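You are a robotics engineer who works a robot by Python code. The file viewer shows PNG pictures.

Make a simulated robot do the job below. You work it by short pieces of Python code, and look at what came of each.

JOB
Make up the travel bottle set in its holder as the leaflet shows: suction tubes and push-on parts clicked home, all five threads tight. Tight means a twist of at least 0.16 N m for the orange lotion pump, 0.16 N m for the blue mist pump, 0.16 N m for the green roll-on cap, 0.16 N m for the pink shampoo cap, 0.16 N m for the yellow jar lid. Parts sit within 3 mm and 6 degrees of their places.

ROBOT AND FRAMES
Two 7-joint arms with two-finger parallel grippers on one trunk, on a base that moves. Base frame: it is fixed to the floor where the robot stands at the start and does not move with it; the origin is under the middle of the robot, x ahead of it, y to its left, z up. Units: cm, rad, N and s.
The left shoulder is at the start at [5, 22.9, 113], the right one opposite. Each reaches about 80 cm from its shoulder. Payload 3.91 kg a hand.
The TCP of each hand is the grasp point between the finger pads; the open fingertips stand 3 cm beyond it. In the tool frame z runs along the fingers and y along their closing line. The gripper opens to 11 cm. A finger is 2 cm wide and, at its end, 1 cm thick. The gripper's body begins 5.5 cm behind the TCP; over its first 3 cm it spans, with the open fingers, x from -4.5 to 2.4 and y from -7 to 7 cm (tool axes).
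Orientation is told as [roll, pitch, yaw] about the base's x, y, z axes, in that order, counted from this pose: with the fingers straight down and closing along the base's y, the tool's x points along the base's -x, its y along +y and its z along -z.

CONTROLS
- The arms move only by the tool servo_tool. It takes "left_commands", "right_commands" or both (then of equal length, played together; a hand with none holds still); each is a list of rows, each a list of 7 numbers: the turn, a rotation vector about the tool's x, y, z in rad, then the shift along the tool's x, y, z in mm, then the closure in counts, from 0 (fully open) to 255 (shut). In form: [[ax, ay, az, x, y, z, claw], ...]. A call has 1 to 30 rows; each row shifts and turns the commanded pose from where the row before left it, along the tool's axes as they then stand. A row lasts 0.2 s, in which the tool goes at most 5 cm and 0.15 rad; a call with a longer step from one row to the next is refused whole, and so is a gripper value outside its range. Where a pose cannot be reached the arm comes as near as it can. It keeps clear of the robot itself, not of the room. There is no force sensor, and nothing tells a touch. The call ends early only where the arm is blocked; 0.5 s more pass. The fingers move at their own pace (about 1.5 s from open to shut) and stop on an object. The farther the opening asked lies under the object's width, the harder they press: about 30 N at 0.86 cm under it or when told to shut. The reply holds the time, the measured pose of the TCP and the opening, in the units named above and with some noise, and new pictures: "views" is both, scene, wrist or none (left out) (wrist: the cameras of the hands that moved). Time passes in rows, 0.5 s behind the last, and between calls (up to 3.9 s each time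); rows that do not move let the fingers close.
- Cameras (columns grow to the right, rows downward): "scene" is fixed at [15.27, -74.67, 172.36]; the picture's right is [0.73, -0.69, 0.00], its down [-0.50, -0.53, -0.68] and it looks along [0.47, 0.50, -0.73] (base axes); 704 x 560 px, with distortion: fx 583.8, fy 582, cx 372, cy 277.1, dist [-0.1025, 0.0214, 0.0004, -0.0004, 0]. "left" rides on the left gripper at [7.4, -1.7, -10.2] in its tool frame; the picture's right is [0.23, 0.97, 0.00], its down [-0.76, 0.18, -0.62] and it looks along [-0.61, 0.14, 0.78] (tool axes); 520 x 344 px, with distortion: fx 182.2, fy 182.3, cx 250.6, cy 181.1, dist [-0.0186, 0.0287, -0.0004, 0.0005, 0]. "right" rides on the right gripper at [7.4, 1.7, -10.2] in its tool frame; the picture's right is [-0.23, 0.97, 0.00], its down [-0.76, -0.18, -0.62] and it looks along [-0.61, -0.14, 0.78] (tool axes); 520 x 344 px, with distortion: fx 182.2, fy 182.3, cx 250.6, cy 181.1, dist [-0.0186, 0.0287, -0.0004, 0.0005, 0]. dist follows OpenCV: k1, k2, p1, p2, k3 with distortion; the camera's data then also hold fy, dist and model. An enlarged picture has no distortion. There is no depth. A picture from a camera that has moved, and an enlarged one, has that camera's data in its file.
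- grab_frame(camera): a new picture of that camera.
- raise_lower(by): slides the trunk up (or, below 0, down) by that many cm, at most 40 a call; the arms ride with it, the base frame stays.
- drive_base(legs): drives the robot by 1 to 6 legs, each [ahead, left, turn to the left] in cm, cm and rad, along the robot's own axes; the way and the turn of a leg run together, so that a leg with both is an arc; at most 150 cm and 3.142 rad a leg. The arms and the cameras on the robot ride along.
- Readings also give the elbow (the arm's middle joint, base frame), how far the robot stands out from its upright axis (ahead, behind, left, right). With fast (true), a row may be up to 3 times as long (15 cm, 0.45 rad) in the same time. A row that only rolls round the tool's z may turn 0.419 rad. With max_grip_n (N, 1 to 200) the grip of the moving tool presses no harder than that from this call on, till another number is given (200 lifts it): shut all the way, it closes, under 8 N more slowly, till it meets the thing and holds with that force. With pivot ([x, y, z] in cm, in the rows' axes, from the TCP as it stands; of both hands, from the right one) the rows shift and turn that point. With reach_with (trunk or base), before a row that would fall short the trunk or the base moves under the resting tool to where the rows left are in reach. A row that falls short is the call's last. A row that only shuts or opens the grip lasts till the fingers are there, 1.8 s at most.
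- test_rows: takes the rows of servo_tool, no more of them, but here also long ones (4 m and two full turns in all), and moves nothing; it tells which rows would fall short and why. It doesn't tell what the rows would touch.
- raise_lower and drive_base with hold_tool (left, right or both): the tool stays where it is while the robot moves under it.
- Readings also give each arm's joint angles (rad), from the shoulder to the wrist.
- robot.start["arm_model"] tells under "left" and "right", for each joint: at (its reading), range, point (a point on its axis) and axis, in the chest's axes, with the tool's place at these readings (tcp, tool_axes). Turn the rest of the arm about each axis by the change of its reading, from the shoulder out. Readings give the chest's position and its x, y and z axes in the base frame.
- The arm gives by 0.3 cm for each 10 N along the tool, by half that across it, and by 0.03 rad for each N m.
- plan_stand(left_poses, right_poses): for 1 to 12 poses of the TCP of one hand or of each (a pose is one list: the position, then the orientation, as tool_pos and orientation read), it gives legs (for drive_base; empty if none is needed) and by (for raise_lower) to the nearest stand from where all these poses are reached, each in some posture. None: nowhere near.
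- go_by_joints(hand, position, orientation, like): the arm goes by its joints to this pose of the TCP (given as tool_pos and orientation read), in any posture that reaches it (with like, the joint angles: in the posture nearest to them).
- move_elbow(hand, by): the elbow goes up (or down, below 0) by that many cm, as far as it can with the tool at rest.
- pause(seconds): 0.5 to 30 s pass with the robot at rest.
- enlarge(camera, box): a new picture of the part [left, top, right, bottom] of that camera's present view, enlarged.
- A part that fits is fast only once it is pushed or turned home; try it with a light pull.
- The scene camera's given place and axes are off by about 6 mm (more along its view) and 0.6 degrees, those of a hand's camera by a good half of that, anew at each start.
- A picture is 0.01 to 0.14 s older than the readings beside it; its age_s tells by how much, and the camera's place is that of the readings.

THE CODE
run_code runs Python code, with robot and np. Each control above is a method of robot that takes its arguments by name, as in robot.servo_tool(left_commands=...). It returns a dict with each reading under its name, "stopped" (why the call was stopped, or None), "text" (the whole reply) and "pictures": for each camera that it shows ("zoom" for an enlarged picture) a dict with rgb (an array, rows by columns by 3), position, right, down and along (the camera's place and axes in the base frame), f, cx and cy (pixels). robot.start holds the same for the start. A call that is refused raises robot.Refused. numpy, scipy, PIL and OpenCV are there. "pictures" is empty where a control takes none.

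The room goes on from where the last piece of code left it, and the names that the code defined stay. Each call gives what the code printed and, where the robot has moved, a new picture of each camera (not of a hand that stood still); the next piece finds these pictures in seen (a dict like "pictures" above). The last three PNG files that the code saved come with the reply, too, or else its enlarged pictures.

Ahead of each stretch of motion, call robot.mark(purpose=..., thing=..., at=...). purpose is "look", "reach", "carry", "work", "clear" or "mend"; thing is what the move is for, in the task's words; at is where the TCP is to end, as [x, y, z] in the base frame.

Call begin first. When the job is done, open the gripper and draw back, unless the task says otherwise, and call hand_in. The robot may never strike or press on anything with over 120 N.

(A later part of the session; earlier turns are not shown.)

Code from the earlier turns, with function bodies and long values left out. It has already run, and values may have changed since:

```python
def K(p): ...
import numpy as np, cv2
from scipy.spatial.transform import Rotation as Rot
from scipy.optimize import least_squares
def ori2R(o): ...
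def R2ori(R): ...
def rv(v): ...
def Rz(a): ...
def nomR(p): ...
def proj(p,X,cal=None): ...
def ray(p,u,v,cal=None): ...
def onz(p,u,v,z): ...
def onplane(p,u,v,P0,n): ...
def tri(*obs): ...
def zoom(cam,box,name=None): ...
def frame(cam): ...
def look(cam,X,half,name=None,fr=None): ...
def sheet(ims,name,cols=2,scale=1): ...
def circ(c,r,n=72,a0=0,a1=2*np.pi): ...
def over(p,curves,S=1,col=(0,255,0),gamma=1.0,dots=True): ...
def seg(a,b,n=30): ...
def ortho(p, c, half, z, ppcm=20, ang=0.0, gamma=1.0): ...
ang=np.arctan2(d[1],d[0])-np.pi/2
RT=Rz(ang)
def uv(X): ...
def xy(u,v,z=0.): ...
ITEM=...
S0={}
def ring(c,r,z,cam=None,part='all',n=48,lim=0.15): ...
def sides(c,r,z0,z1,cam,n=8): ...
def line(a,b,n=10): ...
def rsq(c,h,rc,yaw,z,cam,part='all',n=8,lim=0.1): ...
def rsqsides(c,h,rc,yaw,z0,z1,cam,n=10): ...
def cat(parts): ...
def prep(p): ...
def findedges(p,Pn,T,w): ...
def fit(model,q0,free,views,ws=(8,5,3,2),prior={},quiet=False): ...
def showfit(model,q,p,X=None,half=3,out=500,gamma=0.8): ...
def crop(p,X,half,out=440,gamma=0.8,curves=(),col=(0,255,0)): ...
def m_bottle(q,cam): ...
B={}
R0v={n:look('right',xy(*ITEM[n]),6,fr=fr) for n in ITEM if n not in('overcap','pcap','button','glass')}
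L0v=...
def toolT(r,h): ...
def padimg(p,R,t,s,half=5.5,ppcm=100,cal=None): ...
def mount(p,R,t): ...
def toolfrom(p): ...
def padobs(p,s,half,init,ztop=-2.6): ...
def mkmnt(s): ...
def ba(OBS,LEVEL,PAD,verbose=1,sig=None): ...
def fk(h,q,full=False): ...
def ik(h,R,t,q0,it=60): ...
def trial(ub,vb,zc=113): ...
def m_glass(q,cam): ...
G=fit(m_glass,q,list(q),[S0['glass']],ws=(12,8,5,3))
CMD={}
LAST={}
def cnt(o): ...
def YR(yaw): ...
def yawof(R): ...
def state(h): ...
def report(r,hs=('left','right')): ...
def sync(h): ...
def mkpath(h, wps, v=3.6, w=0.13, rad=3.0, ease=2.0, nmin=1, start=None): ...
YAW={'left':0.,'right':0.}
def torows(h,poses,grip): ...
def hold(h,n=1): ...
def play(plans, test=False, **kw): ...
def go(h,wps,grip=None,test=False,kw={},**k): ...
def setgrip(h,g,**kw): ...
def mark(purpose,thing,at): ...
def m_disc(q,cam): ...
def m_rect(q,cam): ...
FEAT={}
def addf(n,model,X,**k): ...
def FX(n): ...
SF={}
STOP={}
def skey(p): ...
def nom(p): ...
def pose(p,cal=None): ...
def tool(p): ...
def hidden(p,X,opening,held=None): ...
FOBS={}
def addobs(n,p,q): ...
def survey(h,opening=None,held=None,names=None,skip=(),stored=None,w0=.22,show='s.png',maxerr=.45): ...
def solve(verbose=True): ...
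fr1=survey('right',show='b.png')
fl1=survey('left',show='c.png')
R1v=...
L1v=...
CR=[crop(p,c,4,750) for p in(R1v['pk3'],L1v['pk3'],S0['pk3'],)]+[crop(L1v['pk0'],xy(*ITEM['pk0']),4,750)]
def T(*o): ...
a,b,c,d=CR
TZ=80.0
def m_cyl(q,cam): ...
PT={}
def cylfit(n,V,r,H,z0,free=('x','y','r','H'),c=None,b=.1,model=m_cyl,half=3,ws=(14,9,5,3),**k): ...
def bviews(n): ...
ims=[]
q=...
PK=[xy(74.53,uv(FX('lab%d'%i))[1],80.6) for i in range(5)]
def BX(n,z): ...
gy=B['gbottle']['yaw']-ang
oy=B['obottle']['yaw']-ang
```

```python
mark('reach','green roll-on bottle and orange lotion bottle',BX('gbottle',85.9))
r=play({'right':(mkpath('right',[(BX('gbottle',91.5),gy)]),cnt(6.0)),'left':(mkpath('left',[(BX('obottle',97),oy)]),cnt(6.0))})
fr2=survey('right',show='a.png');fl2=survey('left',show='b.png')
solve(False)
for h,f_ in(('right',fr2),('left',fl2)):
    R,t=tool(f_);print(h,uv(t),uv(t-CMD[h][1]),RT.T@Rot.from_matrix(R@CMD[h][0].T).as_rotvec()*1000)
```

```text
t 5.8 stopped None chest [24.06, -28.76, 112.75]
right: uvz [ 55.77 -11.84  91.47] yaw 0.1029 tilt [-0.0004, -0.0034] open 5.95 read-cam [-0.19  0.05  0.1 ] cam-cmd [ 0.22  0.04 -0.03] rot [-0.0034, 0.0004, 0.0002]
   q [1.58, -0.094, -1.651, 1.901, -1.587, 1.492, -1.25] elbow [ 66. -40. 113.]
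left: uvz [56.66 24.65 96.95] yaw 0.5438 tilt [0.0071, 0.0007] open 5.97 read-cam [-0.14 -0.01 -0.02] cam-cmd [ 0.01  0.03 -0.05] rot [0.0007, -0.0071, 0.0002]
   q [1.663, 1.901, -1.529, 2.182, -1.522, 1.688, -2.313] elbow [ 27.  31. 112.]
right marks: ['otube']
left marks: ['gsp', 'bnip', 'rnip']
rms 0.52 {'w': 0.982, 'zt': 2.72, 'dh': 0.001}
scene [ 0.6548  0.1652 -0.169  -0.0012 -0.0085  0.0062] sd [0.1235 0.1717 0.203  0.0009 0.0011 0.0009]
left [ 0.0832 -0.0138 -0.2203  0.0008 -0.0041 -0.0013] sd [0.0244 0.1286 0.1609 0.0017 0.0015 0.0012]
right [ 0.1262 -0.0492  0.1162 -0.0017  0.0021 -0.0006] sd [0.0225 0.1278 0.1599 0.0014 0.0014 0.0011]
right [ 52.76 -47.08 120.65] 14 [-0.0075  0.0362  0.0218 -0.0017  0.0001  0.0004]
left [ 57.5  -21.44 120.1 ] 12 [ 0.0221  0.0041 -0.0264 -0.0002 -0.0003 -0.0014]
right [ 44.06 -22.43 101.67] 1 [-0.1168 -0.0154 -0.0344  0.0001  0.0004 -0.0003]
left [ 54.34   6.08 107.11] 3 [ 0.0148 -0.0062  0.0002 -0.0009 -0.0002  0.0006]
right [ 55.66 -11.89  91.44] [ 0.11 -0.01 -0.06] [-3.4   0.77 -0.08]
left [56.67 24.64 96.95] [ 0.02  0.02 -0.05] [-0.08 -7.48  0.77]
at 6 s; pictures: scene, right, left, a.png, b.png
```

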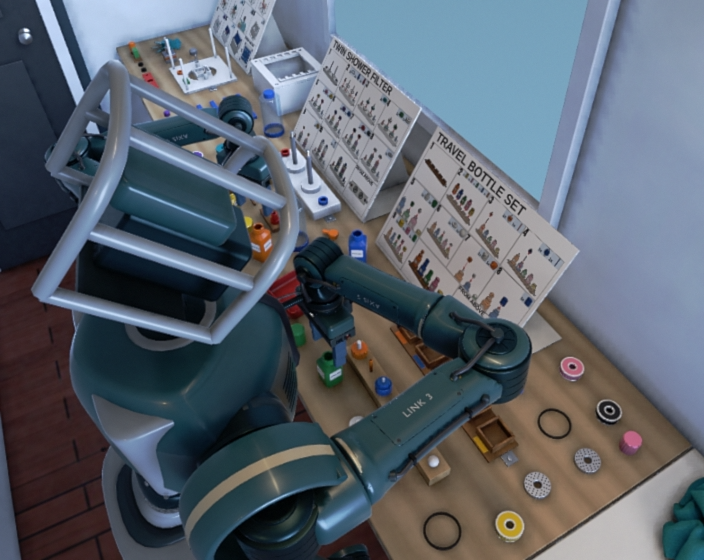

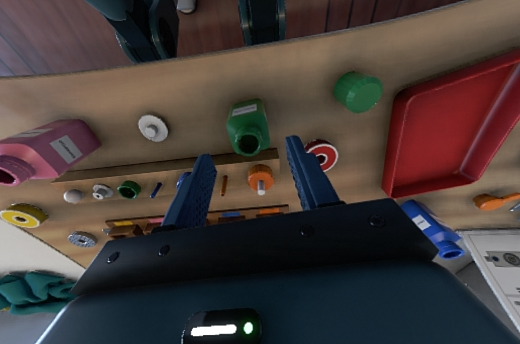

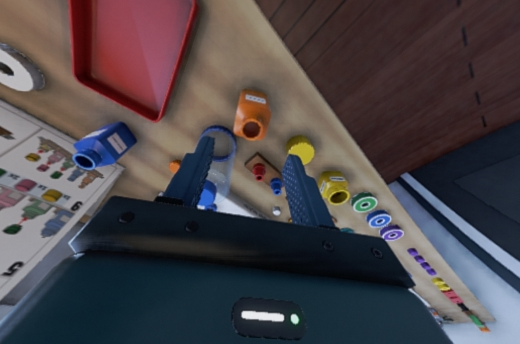

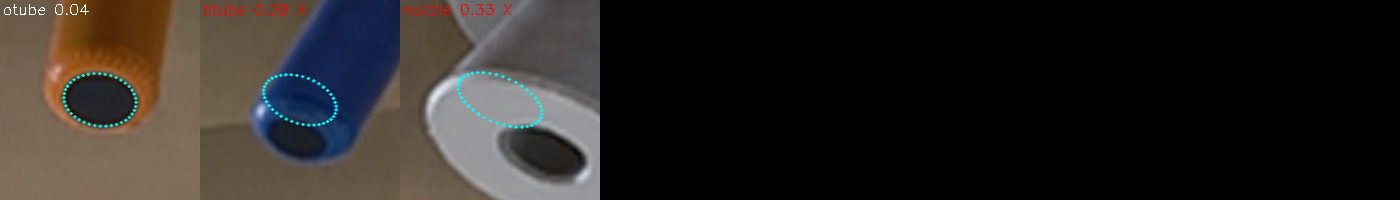

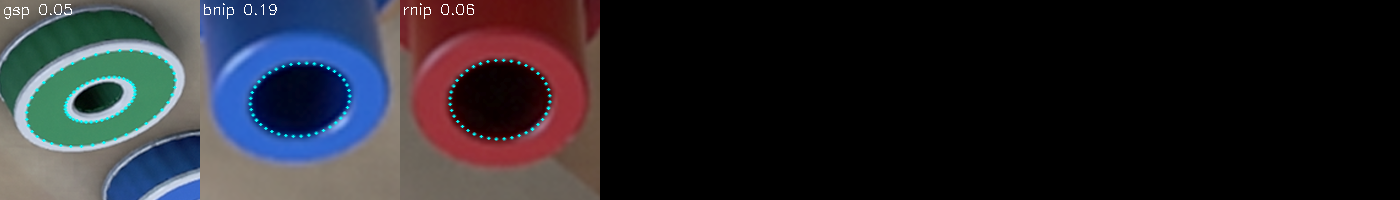

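```python
lib5=r'''
NOISE=np.array([.09]*3+[.0015]*3)
def vis(p,Pn):
    return ~hidden(p,Pn,*p['hide']) if 'hide' in p else np.ones(len(Pn),bool)
def fit(model,q0,free,views,ws=(8,5,3,2),prior={},quiet=False):
    q=dict(q0)
    for w in ws:
        D=[]
        for p in views:
            cam=pose(p)[1];Pn,T,m=cat(model(q,cam));e,n,ok,st=findedges(p,Pn,T,w);m=m&ok&vis(p,Pn)
            D.append((p,cam,e[m],n[m],m,np.sqrt(np.minimum(st[m]/4,1))))
        def f(x):
            qq=dict(q);qq.update(zip(free,x))
            r=[((proj(p,cat(model(qq,cam))[0][m])-e)*n).sum(1)*wt for p,cam,e,n,m,wt in D]
            return np.concatenate(r+[[(qq[k]-q0[k])/s for k,s in prior.items()],1e-3*(np.array(x)-[q0[k] for k in free])])
        s=least_squares(f,[q[k] for k in free],loss='cauchy',f_scale=max(w/4,0.5))
        q.update(zip(free,s.x))
    nn=sum(len(d[2]) for d in D)
    q['_err']=float(np.median(np.abs(s.fun[:nn]))) if nn else 9;q['_n']=nn
    if not quiet: print({k:round(float(v),3) for k,v in q.items() if k in free or k in('_err','_n')})
    return q
def survey(h,opening=None,held=None,skip=(),show='s.png',maxerr=.45,w0=.3):
    f_=frame(h);R,t=pose(f_);ims=[];got=[];V=[]
    if opening is None: opening=LAST['r'][h+'_opening']
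    f_['hide']=(opening,held)
    for n,F in FEAT.items():
        if n in skip or F.get('gone'): continue
        X=FX(n);Pn=cat(F['model'](F['q'],t))[0];Y=(Pn-t)@R
        if Y[:,2].min()<3 or abs((t-X)[2])/np.linalg.norm(t-X)<.38 or np.abs(Y[:,:2]/Y[:,2:]).max()>1.6 or np.linalg.norm(t-X)>48: continue
        u=proj(f_,Pn);H,W=f_['rgb'].shape[:2]
        v=(u[:,0]>4)&(u[:,0]<W-5)&(u[:,1]>4)&(u[:,1]<H-5)&vis(f_,Pn)&~blocked(t,Pn,n)
        if v.mean()<(.6 if n[:3]!='lab' else .8): continue
        rad=np.linalg.norm(Pn-X,axis=1).max();p=look(h,X,rad*1.5+.6,fr=f_);p['hide']=f_['hide'];nom(p)
        V.append((n,p,rad,p['f']/((X-t)@R[:,2]),v))
    key=f_['_k'];STOP.setdefault(key,np.zeros(6))
    for wc in(w0,w0*.6,w0*.3,.04):
        D=[]
        for n,p,rad,k,v in V:
            if rad<wc*1.3 and any(x[2]>1 for x in V): continue
            Pn,T,m=cat(FEAT[n]['model'](FEAT[n]['q'],t));e,nr,ok,st=findedges(p,Pn,T,max(wc*k*.8,2));m=m&ok&v;D.append((p,Pn[m],e[m],nr[m],k))
        def f(x):
            STOP[key]=x
            return np.concatenate([((proj(p,Pn)-e)*nr).sum(1)/k/(wc/4) for p,Pn,e,nr,k in D]+[x/NOISE])
        STOP[key]=least_squares(f,STOP[key],loss='cauchy',x_scale=NOISE).x
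    for n,p,rad,k,v in V:
        F=FEAT[n];q=fit(F['model'],F['q'],['x','y'],[p],ws=(3,2),quiet=True)
        q=fit(F['model'],q,['x','y','s'],[p],ws=(2,),quiet=True)
        good=q['_err']<maxerr and abs(q['s']-1)<(.035 if rad>.8 else .15) and q['_n']>.55*len(v)
        if good: addobs(n,p,q);got.append(n)
        if show:
            im=showfit(F['model'],q,p,half=rad*1.3+.3,out=170);cv2.putText(im,f"{n} {q['_err']:.2f}{'' if good else ' X'}",(2,14),0,.5,(255,255,255) if good else (255,0,0),1);ims.append(im)
    if show and ims: sheet(ims,show,8)
    print(h,'marks:',got);return f_
OBST={}
def blocked(c,X,name=''):
    s=np.linspace(0,1,150)[None,:,None];Q=c+s*(np.atleast_2d(X)[:,None]-c);b=np.zeros(len(Q),bool)
    for n,(cx,cy,r,z) in OBST.items():
        if n in name: continue
        b|=((np.hypot(Q[...,0]-cx,Q[...,1]-cy)<r)&(Q[...,2]<z)).any(1)
    return b
def refine(f_):
    # pose of this stop from its measured marks, the map held fixed
    key=f_['_k'];O=[(FX(n),o) for n in FOBS for o in FOBS[n] if o[0]['_k']==key and len(FOBS[n])>1]
    def f(x):
        STOP[key]=x;return np.concatenate([(proj(o[0],X)[0]-o[1:3])/o[3] for X,o in O]+[x/NOISE])
    s=least_squares(f,STOP[key],loss='soft_l1',x_scale=NOISE);STOP[key]=s.x
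    return np.sqrt(np.diag(np.linalg.inv(s.jac.T@s.jac)))
def locate(h,**k):
    f_=survey(h,**k);sd=refine(f_);R,t=tool(f_)
    print(f"  {h} true uvz {uv(t).round(3).tolist()} true-cmd {uv(t-CMD[h][1]).round(3).tolist()} rot mrad {(RT.T@Rot.from_matrix(R@CMD[h][0].T).as_rotvec()*1000).round(1).tolist()} tilt mrad {(1000*(RT.T@R[:,2])[:2]).round(1).tolist()} yaw {yawof(R):.4f} corr {uv(STOP[f_['_k']][:3]).round(2).tolist()} sd {sd[:3].round(2).tolist()}")
    HIST.append((h,LAST['r'],CMD[h],f_['_k'],{k:v for k,v in f_.items() if k!='rgb'}))
    return f_
HIST=[]
TILT={'left':np.zeros(3),'right':np.zeros(3)}
def mkpath(h,wps,v=3.6,w=0.13,rad=3.0,ease=2.0,nmin=1,start=None,tilt=None):
    R_,t_,y0=start or (*CMD[h],YAW[h])
    Q=[np.r_[t_,y0]]
    for p,y in wps: Q.append(np.r_[p,Q[-1][3] if y is None else y])
    Q=np.array(Q);D=[Q[0]]
    for i in range(1,len(Q)-1):
        a,b,c=Q[i-1:i+2];la=np.linalg.norm((b-a)[:3]);lc=np.linalg.norm((c-b)[:3])
        r_=rad[i-1] if np.ndim(rad) else rad
        A=b+(a-b)*min(.5,r_/max(la,1e-6));C=b+(c-b)*min(.5,r_/max(lc,1e-6))
        for s in np.linspace(0,1,15): D.append((1-s)**2*A+2*s*(1-s)*b+s*s*C)
    D.append(Q[-1]);D=np.array(D);d=np.diff(D,axis=0)
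    S=np.r_[0,np.cumsum(np.maximum(np.linalg.norm(d[:,:3],axis=1)/v,np.abs(d[:,3])/w)+1e-9)];L=S[-1]
    n=max(int(np.ceil(L+ease)),nmin);T=np.linspace(0,n,20*n+1);e=min(ease,n/2)
    vel=np.minimum(1,np.minimum(T,n-T)/e) if e>0 else np.ones_like(T)
    s=np.r_[0,np.cumsum((vel[1:]+vel[:-1])/2)];s=s/s[-1]*L
    out=np.stack([np.interp(s[20::20],S,D[:,k]) for k in range(4)],1)
    t0=Rot.from_matrix(R_@YR(y0).T).as_rotvec();t1=t0 if tilt is None else np.array(tilt,float)
    return [(rv(t0+(t1-t0)*(k+1)/len(out))@YR(o[3]),o[:3],o[3]) for k,o in enumerate(out)]
def level(f_):
    # commanded tilt that would make the hand truly upright
    h=f_['cam'];R=tool(f_)[0];e=np.cross(R[:,2],[0,0,-1.]);return Rot.from_matrix(CMD[h][0]@YR(YAW[h]).T).as_rotvec()+e
'''
open('lib5.py','w').write(lib5);exec(lib5)
def neckfeat(n,name):
    b=B[n];addf(name,m_disc,[b['x'],b['y'],b['z0']+b['H']],r1=b['ri'])
for n in B:
    neckfeat(n,'nk_'+n);OBST[n]=(B[n]['x'],B[n]['y'],2.3,80+B[n]['H']-1)
    for p in bviews(n):
        nom(p);q=fit(m_disc,FEAT['nk_'+n]['q'],['x','y'],[p],ws=(3,2),quiet=True);addobs('nk_'+n,p,q)
OBST['glass']=(G['x'],G['y'],2.9,93)
FOBS['btube']=[]
q=fit(m_disc,dict(FEAT['btube']['q'],r1=.135),['x','y'],[SF['btube']],ws=(2,2));addobs('btube',SF['btube'],q);FEAT['btube']['q']['r1']=.14
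q=fit(m_disc,FEAT['btube']['q'],['x','y','r1'],[R1v['btube']],ws=(3,2));addobs('btube',R1v['btube'],q)
print(uv(tri(*[o[:3] for o in FOBS['btube']])[0]))
fr2=locate('right',show='a.png');fl2=locate('left',show='b.png')
solve()
fr2=locate('right',show='a.png');fl2=locate('left',show='b.png')
```

```text
{'x': 53.967, 'y': -39.335, '_err': 0.588, '_n': 40.0}
{'x': 53.939, 'y': -39.298, 'r1': 0.189, '_err': 0.304, '_n': 39.0}
[ 62.   -24.77  85.28]
right marks: ['otube', 'btube', 'nozzle', 'nk_gbottle']
  right true uvz [55.581, -11.861, 91.529] true-cmd [0.03, 0.018, 0.029] rot mrad [-2.2, 0.5, -1.2] tilt mrad [-0.5, -2.2] yaw 0.1015 corr [-0.19, -0.02, 0.06] sd [0.02, 0.01, 0.04]
left marks: ['gsp', 'bnip', 'rnip', 'nk_yjar']
  left true uvz [56.688, 24.632, 96.94] true-cmd [0.038, 0.012, -0.06] rot mrad [0.5, -7.4, 1.7] tilt mrad [7.4, 0.5] yaw 0.5454 corr [0.03, -0.01, -0.01] sd [0.04, 0.02, 0.05]
rms 0.55 {'w': 0.983, 'zt': 2.726, 'dh': 0.003}
scene [ 0.6179  0.1485 -0.2003 -0.0016 -0.0081  0.0062] sd [0.1444 0.1745 0.2275 0.0009 0.0012 0.0011]
left [ 0.0834 -0.0139 -0.2242  0.001  -0.0041 -0.0013] sd [0.0252 0.1289 0.1618 0.0017 0.0015 0.0013]
right [ 0.1331 -0.0517  0.1169 -0.0017  0.0017 -0.0001] sd [0.0233 0.1284 0.1608 0.0014 0.0014 0.0012]
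right [ 32.33 -10.65 120.65] 12 [ 0.0316 -0.019   0.0051  0.0007  0.0002  0.    ]
left [ 30.66  15.33 120.  ] 5 [-0.0058  0.0246  0.0407 -0.0011  0.0005  0.0015]
right [ 52.76 -47.08 120.65] 14 [-0.0099  0.0238  0.0091 -0.0021  0.      0.0008]
left [ 57.5  -21.44 120.1 ] 14 [ 0.0281 -0.0031 -0.0523 -0.0005 -0.0005 -0.0015]
right [ 44.06 -22.43 101.67] 4 [-0.181   0.0172  0.0201  0.0006  0.0001 -0.0013]
left [ 54.34   6.08 107.11] 4 [ 0.0366 -0.0313 -0.0251 -0.001  -0.0001  0.0007]
redsp [61.58 -3.48 81.61] [0.0, 0.1, 0.0, 0.0]
ysp [ 67.12 -50.84  81.61] [0.1, 0.2, 0.1]
psp [ 95.64 -33.09  81.61] [0.1, 0.1]
ksp [ 95.05 -43.63  81.61] [0.0, 0.1]
whsp [74.24  1.27 81.53] [0.1, 0.1, 0.1]
sieve1 [ 75.35 -47.72  80.77] [0.2, 0.6, 0.4]
sieve2 [ 85.48 -48.66  80.76] [0.1, 0.3, 0.2]
lab0 [ 71.55 -10.61  80.62] [0.1, 0.7, 0.5, 0.2, 0.3]
lab1 [ 71.55 -17.22  80.62] [0.1, 0.4, 0.3, 0.3, 0.1]
lab2 [ 71.55 -23.83  80.62] [0.1, 0.1, 0.2]
lab3 [ 71.55 -30.46  80.62] [0.1, 0.3, 0.1]
lab4 [ 71.55 -37.07  80.63] [0.1, 0.0, 0.1]
otube [ 61.99 -15.82  86.09] [0.2, 0.1, 0.1]
btube [ 62.02 -24.76  85.23] [0.9, 1.7, 0.8]
nozzle [ 61.99 -32.85  84.07] [0.1, 0.1, 0.0, 0.1]
oring [ 57.9  -46.03  80.14] [0.2, 0.5]
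oring2 [ 85.54 -40.22  80.14] [0.3, 0.3]
brass1 [67.91 49.02 81.4 ] [0.1, 0.1]
teal1 [62.51 62.4  80.93] [0.0, 0.0]
bnip [62.99 37.06 84.14] [0.2, 0.1, 0.1]
rnip [63.   32.64 84.14] [0.2, 0.3, 0.2]
gsp [54.16 54.14 81.61] [0.1, 0.0]
nk_obottle [56.65 24.62 88.96] [0.2, 0.1, 0.1]
nk_gbottle [ 55.54 -11.88  86.94] [0.1, 0.3, 0.2]
nk_pbottle [ 55.07 -33.24  88.53] [0.1, 0.1]
nk_yjar [56.   44.38 85.23] [0.5, 0.2, 0.1, 0.1]
nk_bbottle [74.59 12.92 88.13] [0.1, 0.1]
right marks: ['otube', 'btube', 'nozzle', 'nk_gbottle']
  right true uvz [55.618, -11.872, 91.452] true-cmd [0.068, 0.007, -0.048] rot mrad [-3.1, 0.5, -1.5] tilt mrad [-0.5, -3.1] yaw 0.1012 corr [-0.15, -0.03, -0.02] sd [0.02, 0.01, 0.04]
left marks: ['gsp', 'bnip', 'rnip', 'nk_obottle', 'nk_yjar']
  left true uvz [56.709, 24.59, 96.937] true-cmd [0.059, -0.031, -0.063] rot mrad [0.2, -7.5, 1.3] tilt mrad [7.5, 0.2] yaw 0.5450 corr [0.05, -0.06, -0.02] sd [0.02, 0.02, 0.05]
at 6 s; pictures: a.png, b.png
```

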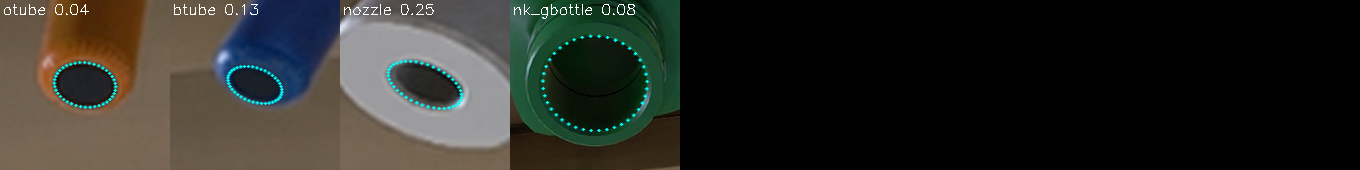

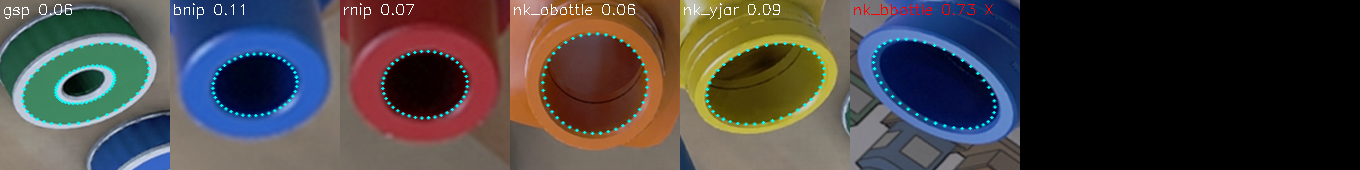

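```python
ITEM['button']=(68.4,43.7,80.7)
R2v={n:look('right',xy(*ITEM[n]),3.5,fr=fr2) for n in ['inner','gcap','opump','otube','btube','housing','nozzle','ball']}
L2v={n:look('left',xy(*ITEM[n]),4,fr=fl2) for n in ['button','head','ylid','yjar','bbottle']}
sheet([crop(L2v[n],xy(*ITEM[n]),h_,400)['show'] for n,h_ in[('head',3),('button',1.8),('ylid',3)]]+[crop(R2v[n],xy(*ITEM[n]),h_,400)['show'] for n,h_ in[('inner',2.5),('opump',3),('housing',2),('nozzle',2),('ball',2)]],'a.png',4)
mark('reach','green roll-on bottle',BX('gbottle',85.9))
ps=mkpath('right',[(BX('gbottle',85.9)+xy(-.05,0),gy)],v=2.2,ease=1.5)
ps2=ps+[ps[-1]]
r=play({'right':(ps2,[cnt(6)]*2+[cnt(5.2)]*(len(ps)-2)+[cnt(2.9)])})
fr3=locate('right',held=(2.8,-1.2,6),skip=['nk_gbottle'],show=None)
pz=look('right',BX('gbottle',83.5),5,fr=fr3);pz['hide']=(3.8,None)
q=fit(m_bottle,B['gbottle'],['x','y','yaw','z0'],[pz],ws=(8,5,3,2));print(uv([q['x'],q['y'],q['z0']]))
sheet([showfit(m_bottle,q,pz,half=4.5,out=700)],'b.png',1)
```

```text
t 7.9 stopped None chest [24.06, -28.75, 112.75]
right: uvz [ 55.57 -11.91  85.89] yaw 0.1029 tilt [-0.0008, -0.0025] open 3.72 read-cam [-0.04 -0.05  0.08] cam-cmd [ 0.07 -0.03 -0.01] rot [-0.0025, 0.0008, 0.0002]
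   q [1.492, -0.105, -1.775, 1.874, -1.703, 1.408, -1.248] elbow [ 66. -40. 110.]
right marks: ['nozzle']
  right true uvz [55.504, -11.922, 85.816] true-cmd [0.004, -0.043, -0.084] rot mrad [-2.2, 0.9, -0.2] tilt mrad [-0.9, -2.2] yaw 0.1026 corr [-0.07, -0.01, -0.07] sd [0.04, 0.08, 0.05]
{'x': 50.855, 'y': -25.304, 'z0': 80.02, 'yaw': -0.137, '_err': 0.29, '_n': 91.0}
[ 55.53 -11.95  80.02]
at 8 s; pictures: scene, right, a.png, b.png
```

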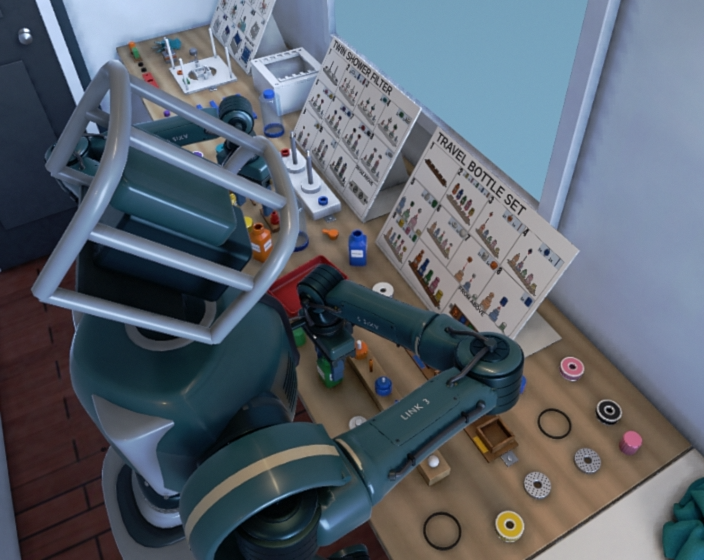

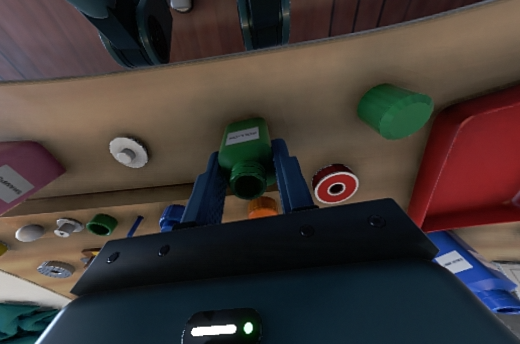

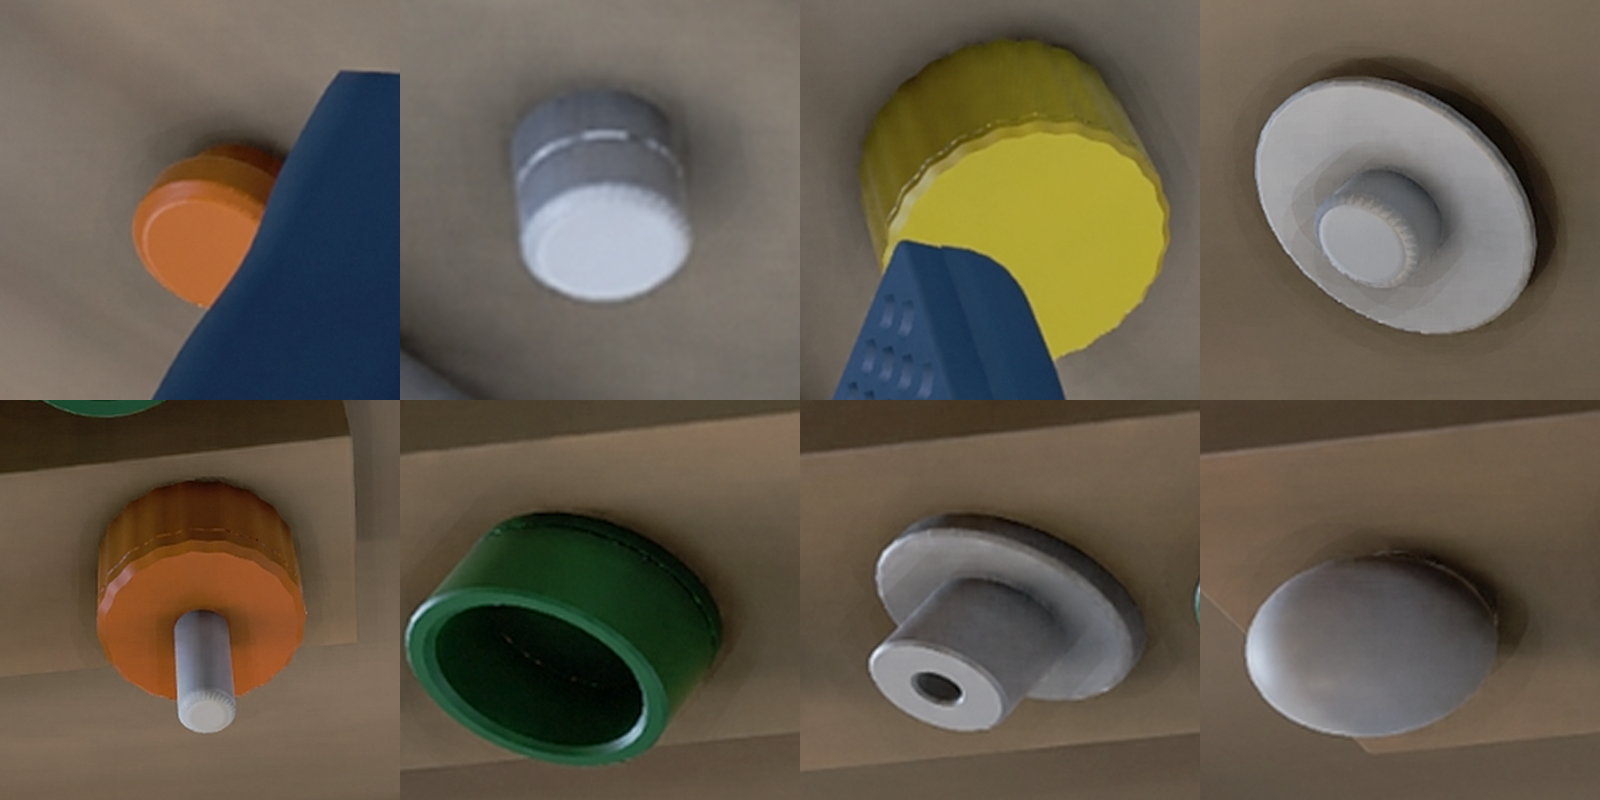

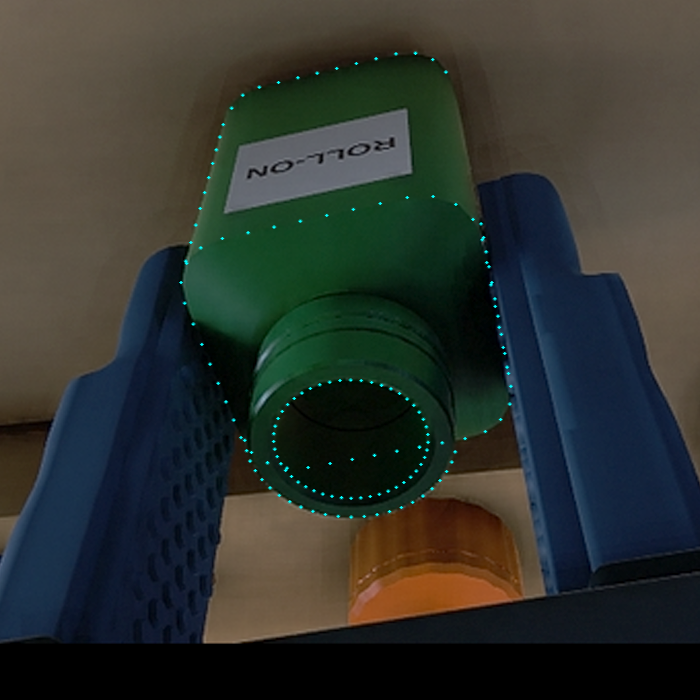

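```python
def bottle_in_hand(n,f_,dz,show='b.png'):
    h=f_['cam'];R,t=tool(f_);b={k:v for k,v in B[n].items() if k[0]!='_'}
    b.update(x=t[0],y=t[1],z0=t[2]-dz,yaw=yawof(R)+ang)
    pz=look(h,t-[0,0,dz-b['H']/2],b['H']*.55+1,fr=f_);pz['hide']=(3.8,None)
    q=fit(m_bottle,b,['x','y','yaw','z0'],[pz],ws=(8,5,3,2))
    print('  bottle uvz',uv([q['x'],q['y'],q['z0']]).round(3).tolist(),'yaw',round(q['yaw']-ang,4),'rel. TCP',uv(np.array([q['x'],q['y'],q['z0']])-t).round(3).tolist())
    if show: sheet([showfit(m_bottle,q,pz,half=5.5,out=700)],show,1)
    return q
FEAT['nk_gbottle']['gone']=True;OBST.pop('gbottle')
PK=[xy(74.515,uv(FX('lab%d'%i))[1],80.6) for i in range(5)]
mark('carry','green roll-on bottle',PK[2]+[0,0,5.85])
t0=CMD['right'][1]
r=go('right',[(t0+[0,0,8.3],gy),(PK[2]*[1,1,0]+[0,0,94.2],0),(PK[2]*[1,1,0]+[0,0,89.2],0)])
f_=locate('right',held=(2.5,-1.2,6),show='a.png')
q=bottle_in_hand('gbottle',f_,5.8)
```

```text
t 10.7 stopped None chest [24.06, -28.76, 112.75]
right: uvz [ 74.53 -23.93  89.19] yaw 0.0017 tilt [0.0004, 0.0003] open 3.72 read-cam [-0.07 -0.01  0.03] cam-cmd [ 0.02 -0.1  -0.01] rot [0.0003, -0.0004, 0.0017]
   q [1.529, 0.312, -1.663, 1.641, -1.62, 1.468, -1.81] elbow [ 66. -53. 111.]
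right marks: ['sieve1', 'lab0', 'lab1', 'lab2', 'lab3', 'lab4']
  right true uvz [74.542, -23.893, 89.171] true-cmd [0.027, -0.063, -0.029] rot mrad [0.2, 0.1, 0.9] tilt mrad [-0.1, 0.2] yaw 0.0009 corr [0.01, 0.04, -0.02] sd [0.01, 0.01, 0.01]
{'x': 66.345, 'y': -41.618, 'z0': 83.362, 'yaw': -0.255, '_err': 0.178, '_n': 102.0}
  bottle uvz [74.575, -23.925, 83.362] yaw -0.0049 rel. TCP [0.033, -0.032, -5.809]
at 11 s; pictures: scene, right, a.png, b.png
```

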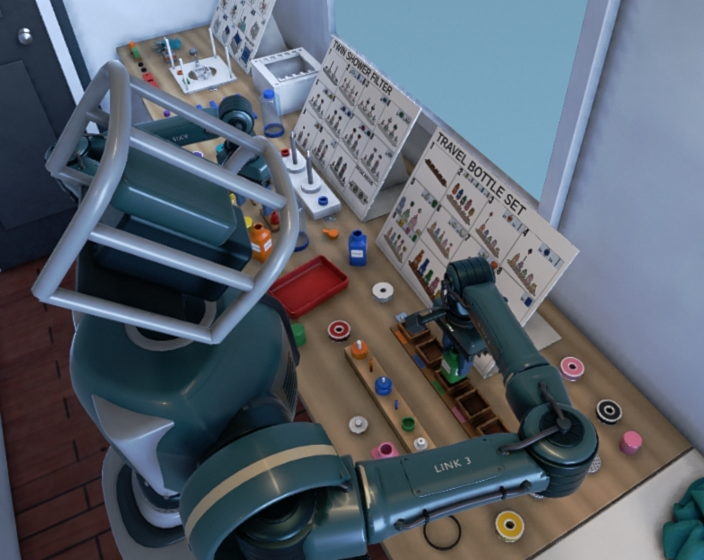

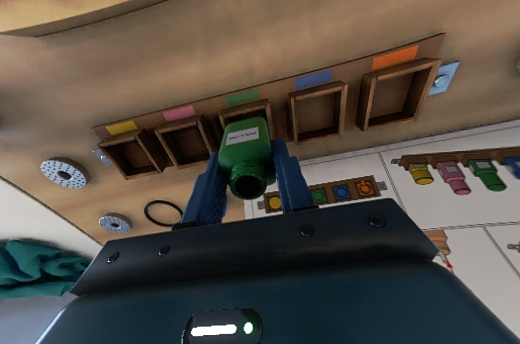

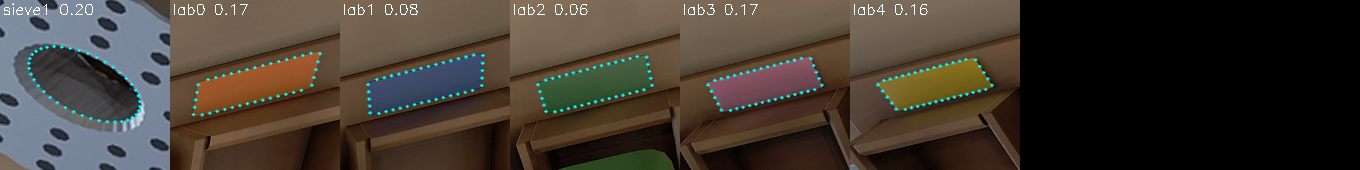

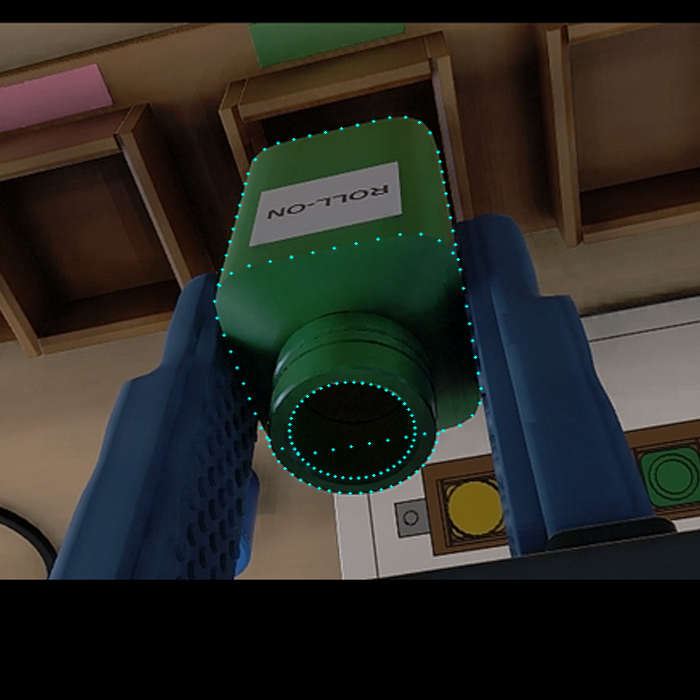

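```python
def seat(h,n,i,q,held):
    e=PK[i]-[q['x'],q['y'],q['z0']];t0=CMD[h][1];yw=YAW[h]-((q['yaw']-ang+np.pi/4)%(np.pi/2)-np.pi/4)*.7
    r=go(h,[(t0+[e[0],e[1],-.5],yw),(t0+e+[0,0,-.05],yw)],v=.8,rad=.2,ease=1)
    f_=locate(h,held=held,show=None);return f_
f_=seat('right','gbottle',2,q,(2.5,-1.2,6))
q=bottle_in_hand('gbottle',f_,5.8)
```

```text
t 12.2 stopped None chest [24.04, -28.75, 112.76]
right: uvz [ 74.39 -23.81  86.5 ] yaw 0.0003 tilt [0.0016, -0.0002] open 3.72 read-cam [-0.04  0.1   0.07] cam-cmd [-0.06 -0.08  0.11] rot [-0.0002, -0.0016, -0.0031]
   q [1.484, 0.3, -1.693, 1.621, -1.663, 1.428, -1.812] elbow [ 66. -52. 110.]
right marks: ['sieve1', 'lab0', 'lab1', 'lab2', 'lab3', 'lab4']
  right true uvz [74.462, -23.769, 86.441] true-cmd [0.007, -0.034, 0.053] rot mrad [-0.8, -1.3, -2.8] tilt mrad [1.3, -0.8] yaw 0.0006 corr [0.07, 0.04, -0.06] sd [0.01, 0.0, 0.01]
{'x': 66.3, 'y': -41.481, 'z0': 80.627, 'yaw': -0.255, '_err': 0.177, '_n': 83.0}
  bottle uvz [74.497, -23.803, 80.627] yaw -0.0056 rel. TCP [0.034, -0.034, -5.815]
at 12 s; pictures: scene, right, b.png
```

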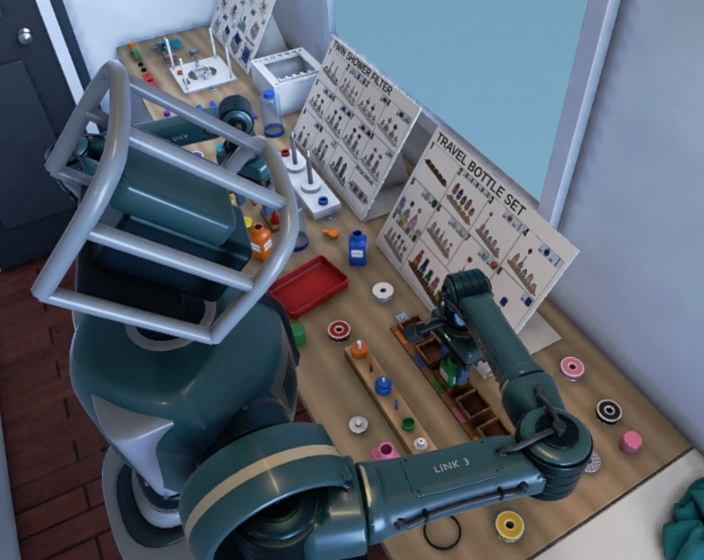

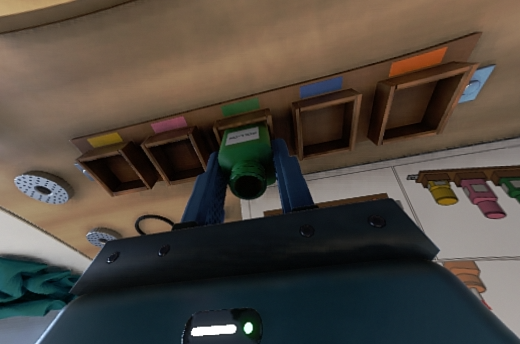

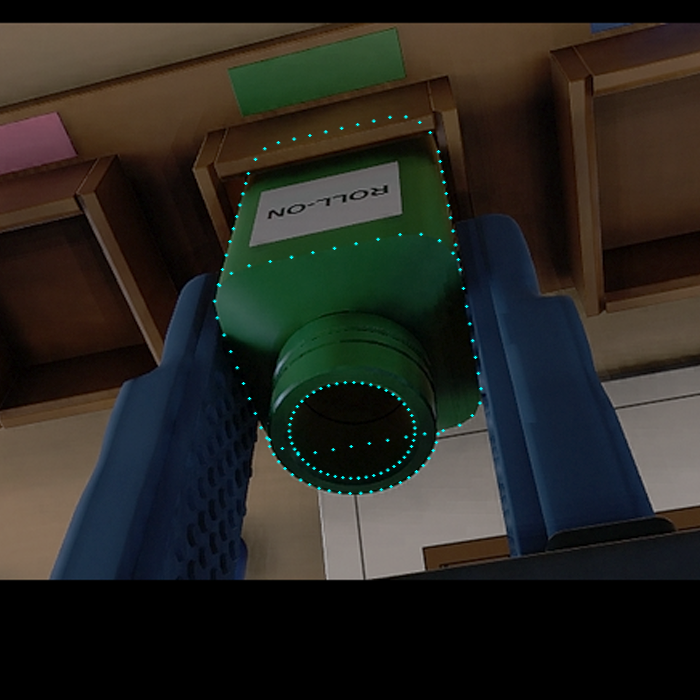

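```python
def placed(n,q):
    B[n]=dict({k:v for k,v in q.items() if k[0]!='_'});neckfeat(n,'in_'+n);OBST[n]=(q['x'],q['y'],2.3,q['z0']+q['H']-1)
placed('gbottle',q)
t0=CMD['right'][1];py=B['pbottle']['yaw']-ang
mark('clear','green roll-on bottle',t0+[0,0,6])
r=setgrip('right',cnt(5.2))
mark('reach','pink shampoo bottle',BX('pbottle',87.4))
ps=mkpath('right',[(t0*[1,1,0]+[0,0,94],0),(BX('pbottle',96),py),(BX('pbottle',87.4),py)],rad=3)
r=play({'right':(ps+[ps[-1]]*2,[cnt(5.4)]*(len(ps)+1)+[cnt(2.9)])})
FEAT['nk_pbottle']['gone']=True;OBST.pop('pbottle')
f_=locate('right',held=(2.8,-1.2,7.5),show=None)
q=bottle_in_hand('pbottle',f_,7.35)
```

```text
t 12.7 stopped None chest [24.06, -28.75, 112.75]
right: uvz [ 74.44 -23.78  86.36] yaw 0.0018 tilt [-0.0006, -0.0025] open 5.25 read-cam [-0.01  0.06  0.1 ] cam-cmd [-0.01 -0.04 -0.03] rot [-0.0025, 0.0006, -0.0016]
   q [1.482, 0.3, -1.695, 1.621, -1.665, 1.426, -1.81] elbow [ 65. -52. 110.]
t 16.2 stopped None chest [23.97, -28.67, 112.71]
right: uvz [ 55.07 -33.31  87.31] yaw -0.0475 tilt [0.001, 0.0007] open 3.73 read-cam [-0.14  0.02  0.11] cam-cmd [-0.01 -0.06 -0.09] rot [0.0007, -0.001, -0.0037]
   q [1.477, 0.674, -1.777, 2.482, -1.824, 1.468, -1.267] elbow [ 61. -62. 110.]
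right marks: ['oring']
  right true uvz [54.945, -33.288, 87.185] true-cmd [-0.133, -0.033, -0.215] rot mrad [1.0, -0.8, -4.0] tilt mrad [0.8, 1.0] yaw -0.0477 corr [-0.13, 0.02, -0.12] sd [0.05, 0.1, 0.1]
{'x': 45.099, 'y': -45.89, 'z0': 79.898, 'yaw': -0.296, '_err': 0.108, '_n': 109.0}
  bottle uvz [55.044, -33.317, 79.898] yaw -0.0458 rel. TCP [0.099, -0.029, -7.287]
at 16 s; pictures: scene, right, b.png
```

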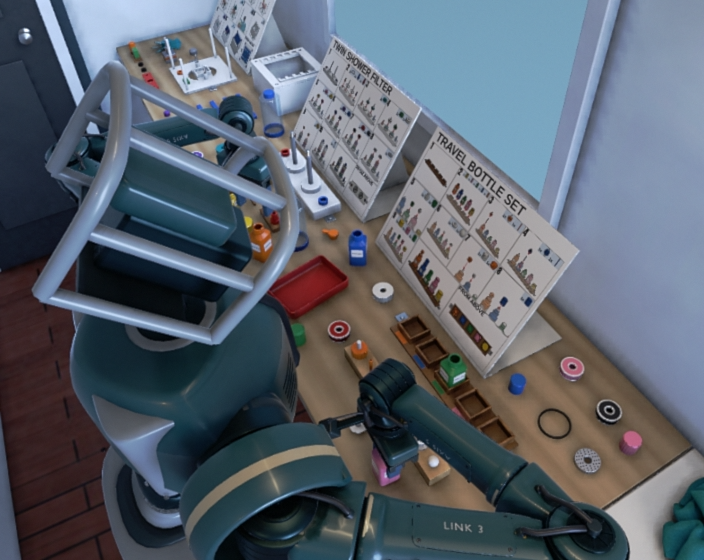

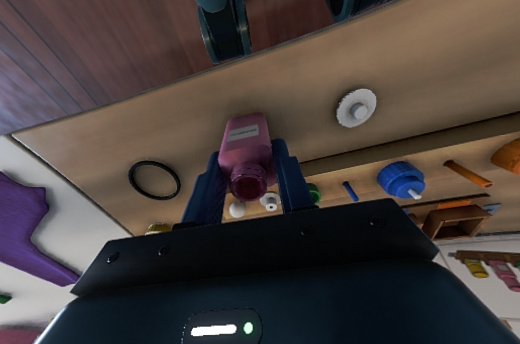

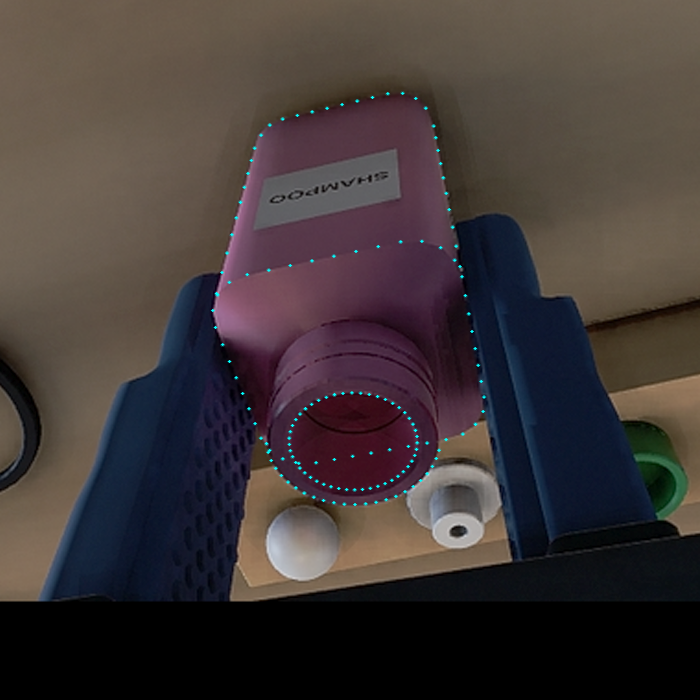

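```python
FOBS['oring']=FOBS['oring'][:2]
R3v={n:look('right',xy(*ITEM[n]),3,fr=f_) for n in ['inner','nozzle','ball','bpump','btube']}
mark('carry','pink shampoo bottle',PK[3]+[0,0,7.3])
t0=CMD['right'][1];tg=PK[3]*[1,1,0]+xy(-.05,.08)
r=go('right',[(t0+[0,0,7.3],py),(tg+[0,0,94.7],0),(tg+[0,0,90.7],0)])
f_=locate('right',held=(2.5,-1.2,7.5),show='a.png')
q=bottle_in_hand('pbottle',f_,7.3)
```

```text
t 18.9 stopped None chest [24.15, -28.75, 113.03]
right: uvz [ 74.42 -30.53  90.68] yaw -0.0005 tilt [-0.0021, 0.0028] open 3.73 read-cam [-0.18  0.09  0.05] cam-cmd [-0.04 -0.15 -0.02] rot [0.0028, 0.0021, -0.0005]
   q [1.55, 0.515, -1.648, 1.775, -1.604, 1.487, -1.881] elbow [ 63. -58. 112.]
right marks: ['ysp', 'sieve1', 'lab0', 'lab1', 'lab2', 'lab3', 'lab4', 'in_gbottle']
  right true uvz [74.363, -30.452, 90.657] true-cmd [-0.102, -0.077, -0.043] rot mrad [2.7, 2.2, -0.2] tilt mrad [-2.2, 2.7] yaw -0.0002 corr [-0.06, 0.08, -0.02] sd [0.01, 0.01, 0.01]
{'x': 64.616, 'y': -47.944, 'z0': 83.368, 'yaw': -0.253, '_err': 0.207, '_n': 102.0}
  bottle uvz [74.463, -30.482, 83.368] yaw -0.0034 rel. TCP [0.1, -0.029, -7.289]
at 19 s; pictures: scene, right, a.png, b.png
```

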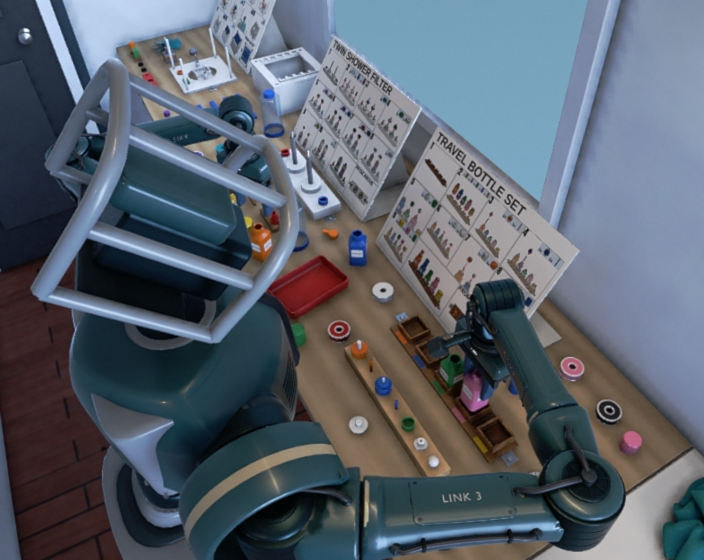

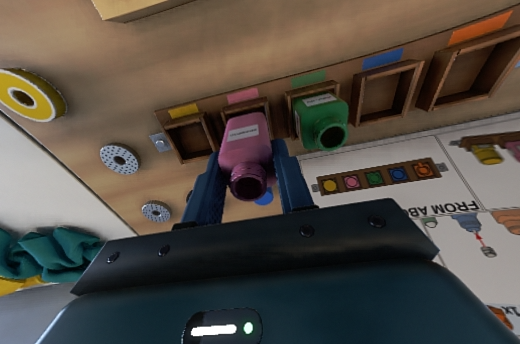

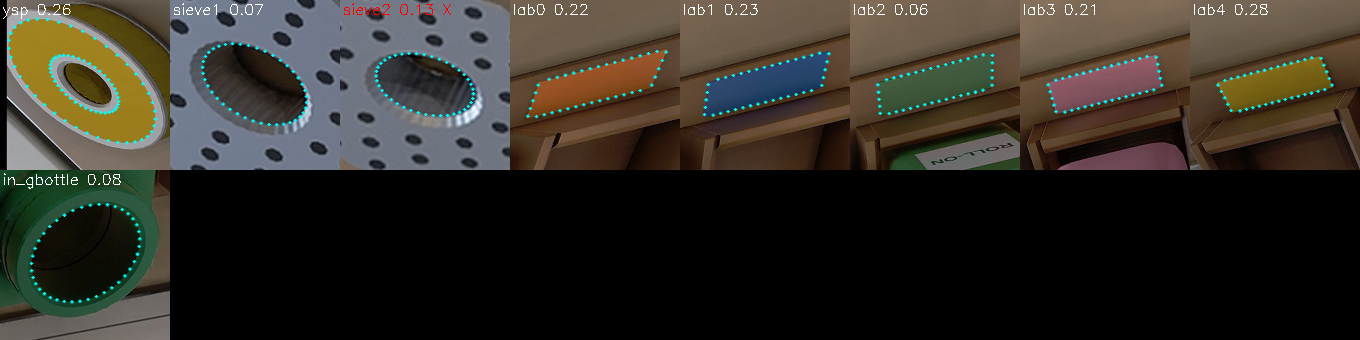

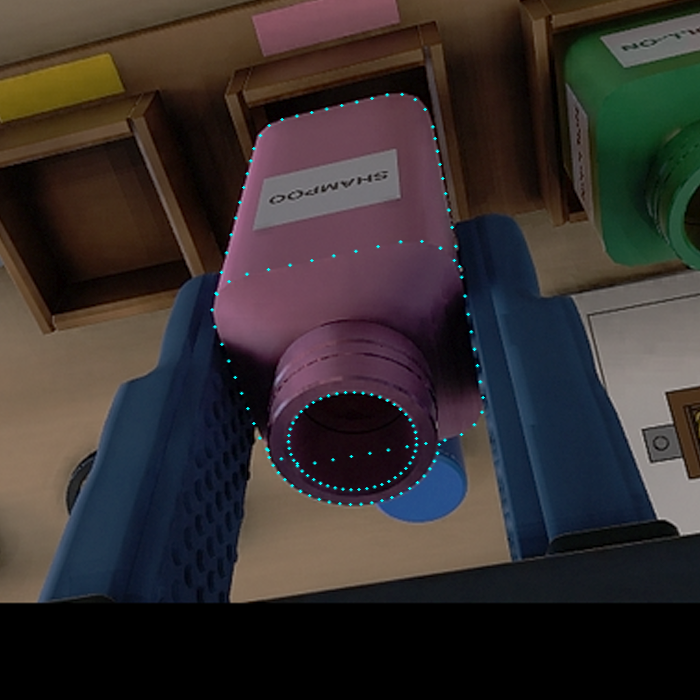

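```python
for p in PK: p[2]=80.62
f_=seat('right','pbottle',3,q,(2.5,-1.2,7.5))
q=bottle_in_hand('pbottle',f_,7.3)
```

```text
t 20.2 stopped None chest [24.12, -28.75, 113.04]
right: uvz [ 74.54 -30.54  87.91] yaw 0.0003 tilt [-0.0047, 0.0016] open 3.73 read-cam [-0.1   0.01  0.16] cam-cmd [ 0.03 -0.19  0.01] rot [0.0016, 0.0047, -0.0021]
   q [1.503, 0.506, -1.674, 1.751, -1.648, 1.447, -1.888] elbow [ 63. -58. 111.]
right marks: ['sieve1', 'lab1', 'lab2', 'lab3', 'lab4', 'in_gbottle']
  right true uvz [74.474, -30.438, 87.964] true-cmd [-0.043, -0.088, 0.062] rot mrad [2.6, 4.5, -3.3] tilt mrad [-4.5, 2.6] yaw -0.0010 corr [-0.07, 0.1, 0.05] sd [0.01, 0.01, 0.01]
{'x': 64.721, 'y': -47.95, 'z0': 80.696, 'yaw': -0.248, '_err': 0.219, '_n': 101.0}
  bottle uvz [74.566, -30.461, 80.696] yaw 0.0016 rel. TCP [0.093, -0.023, -7.269]
at 20 s; pictures: scene, right, b.png
```

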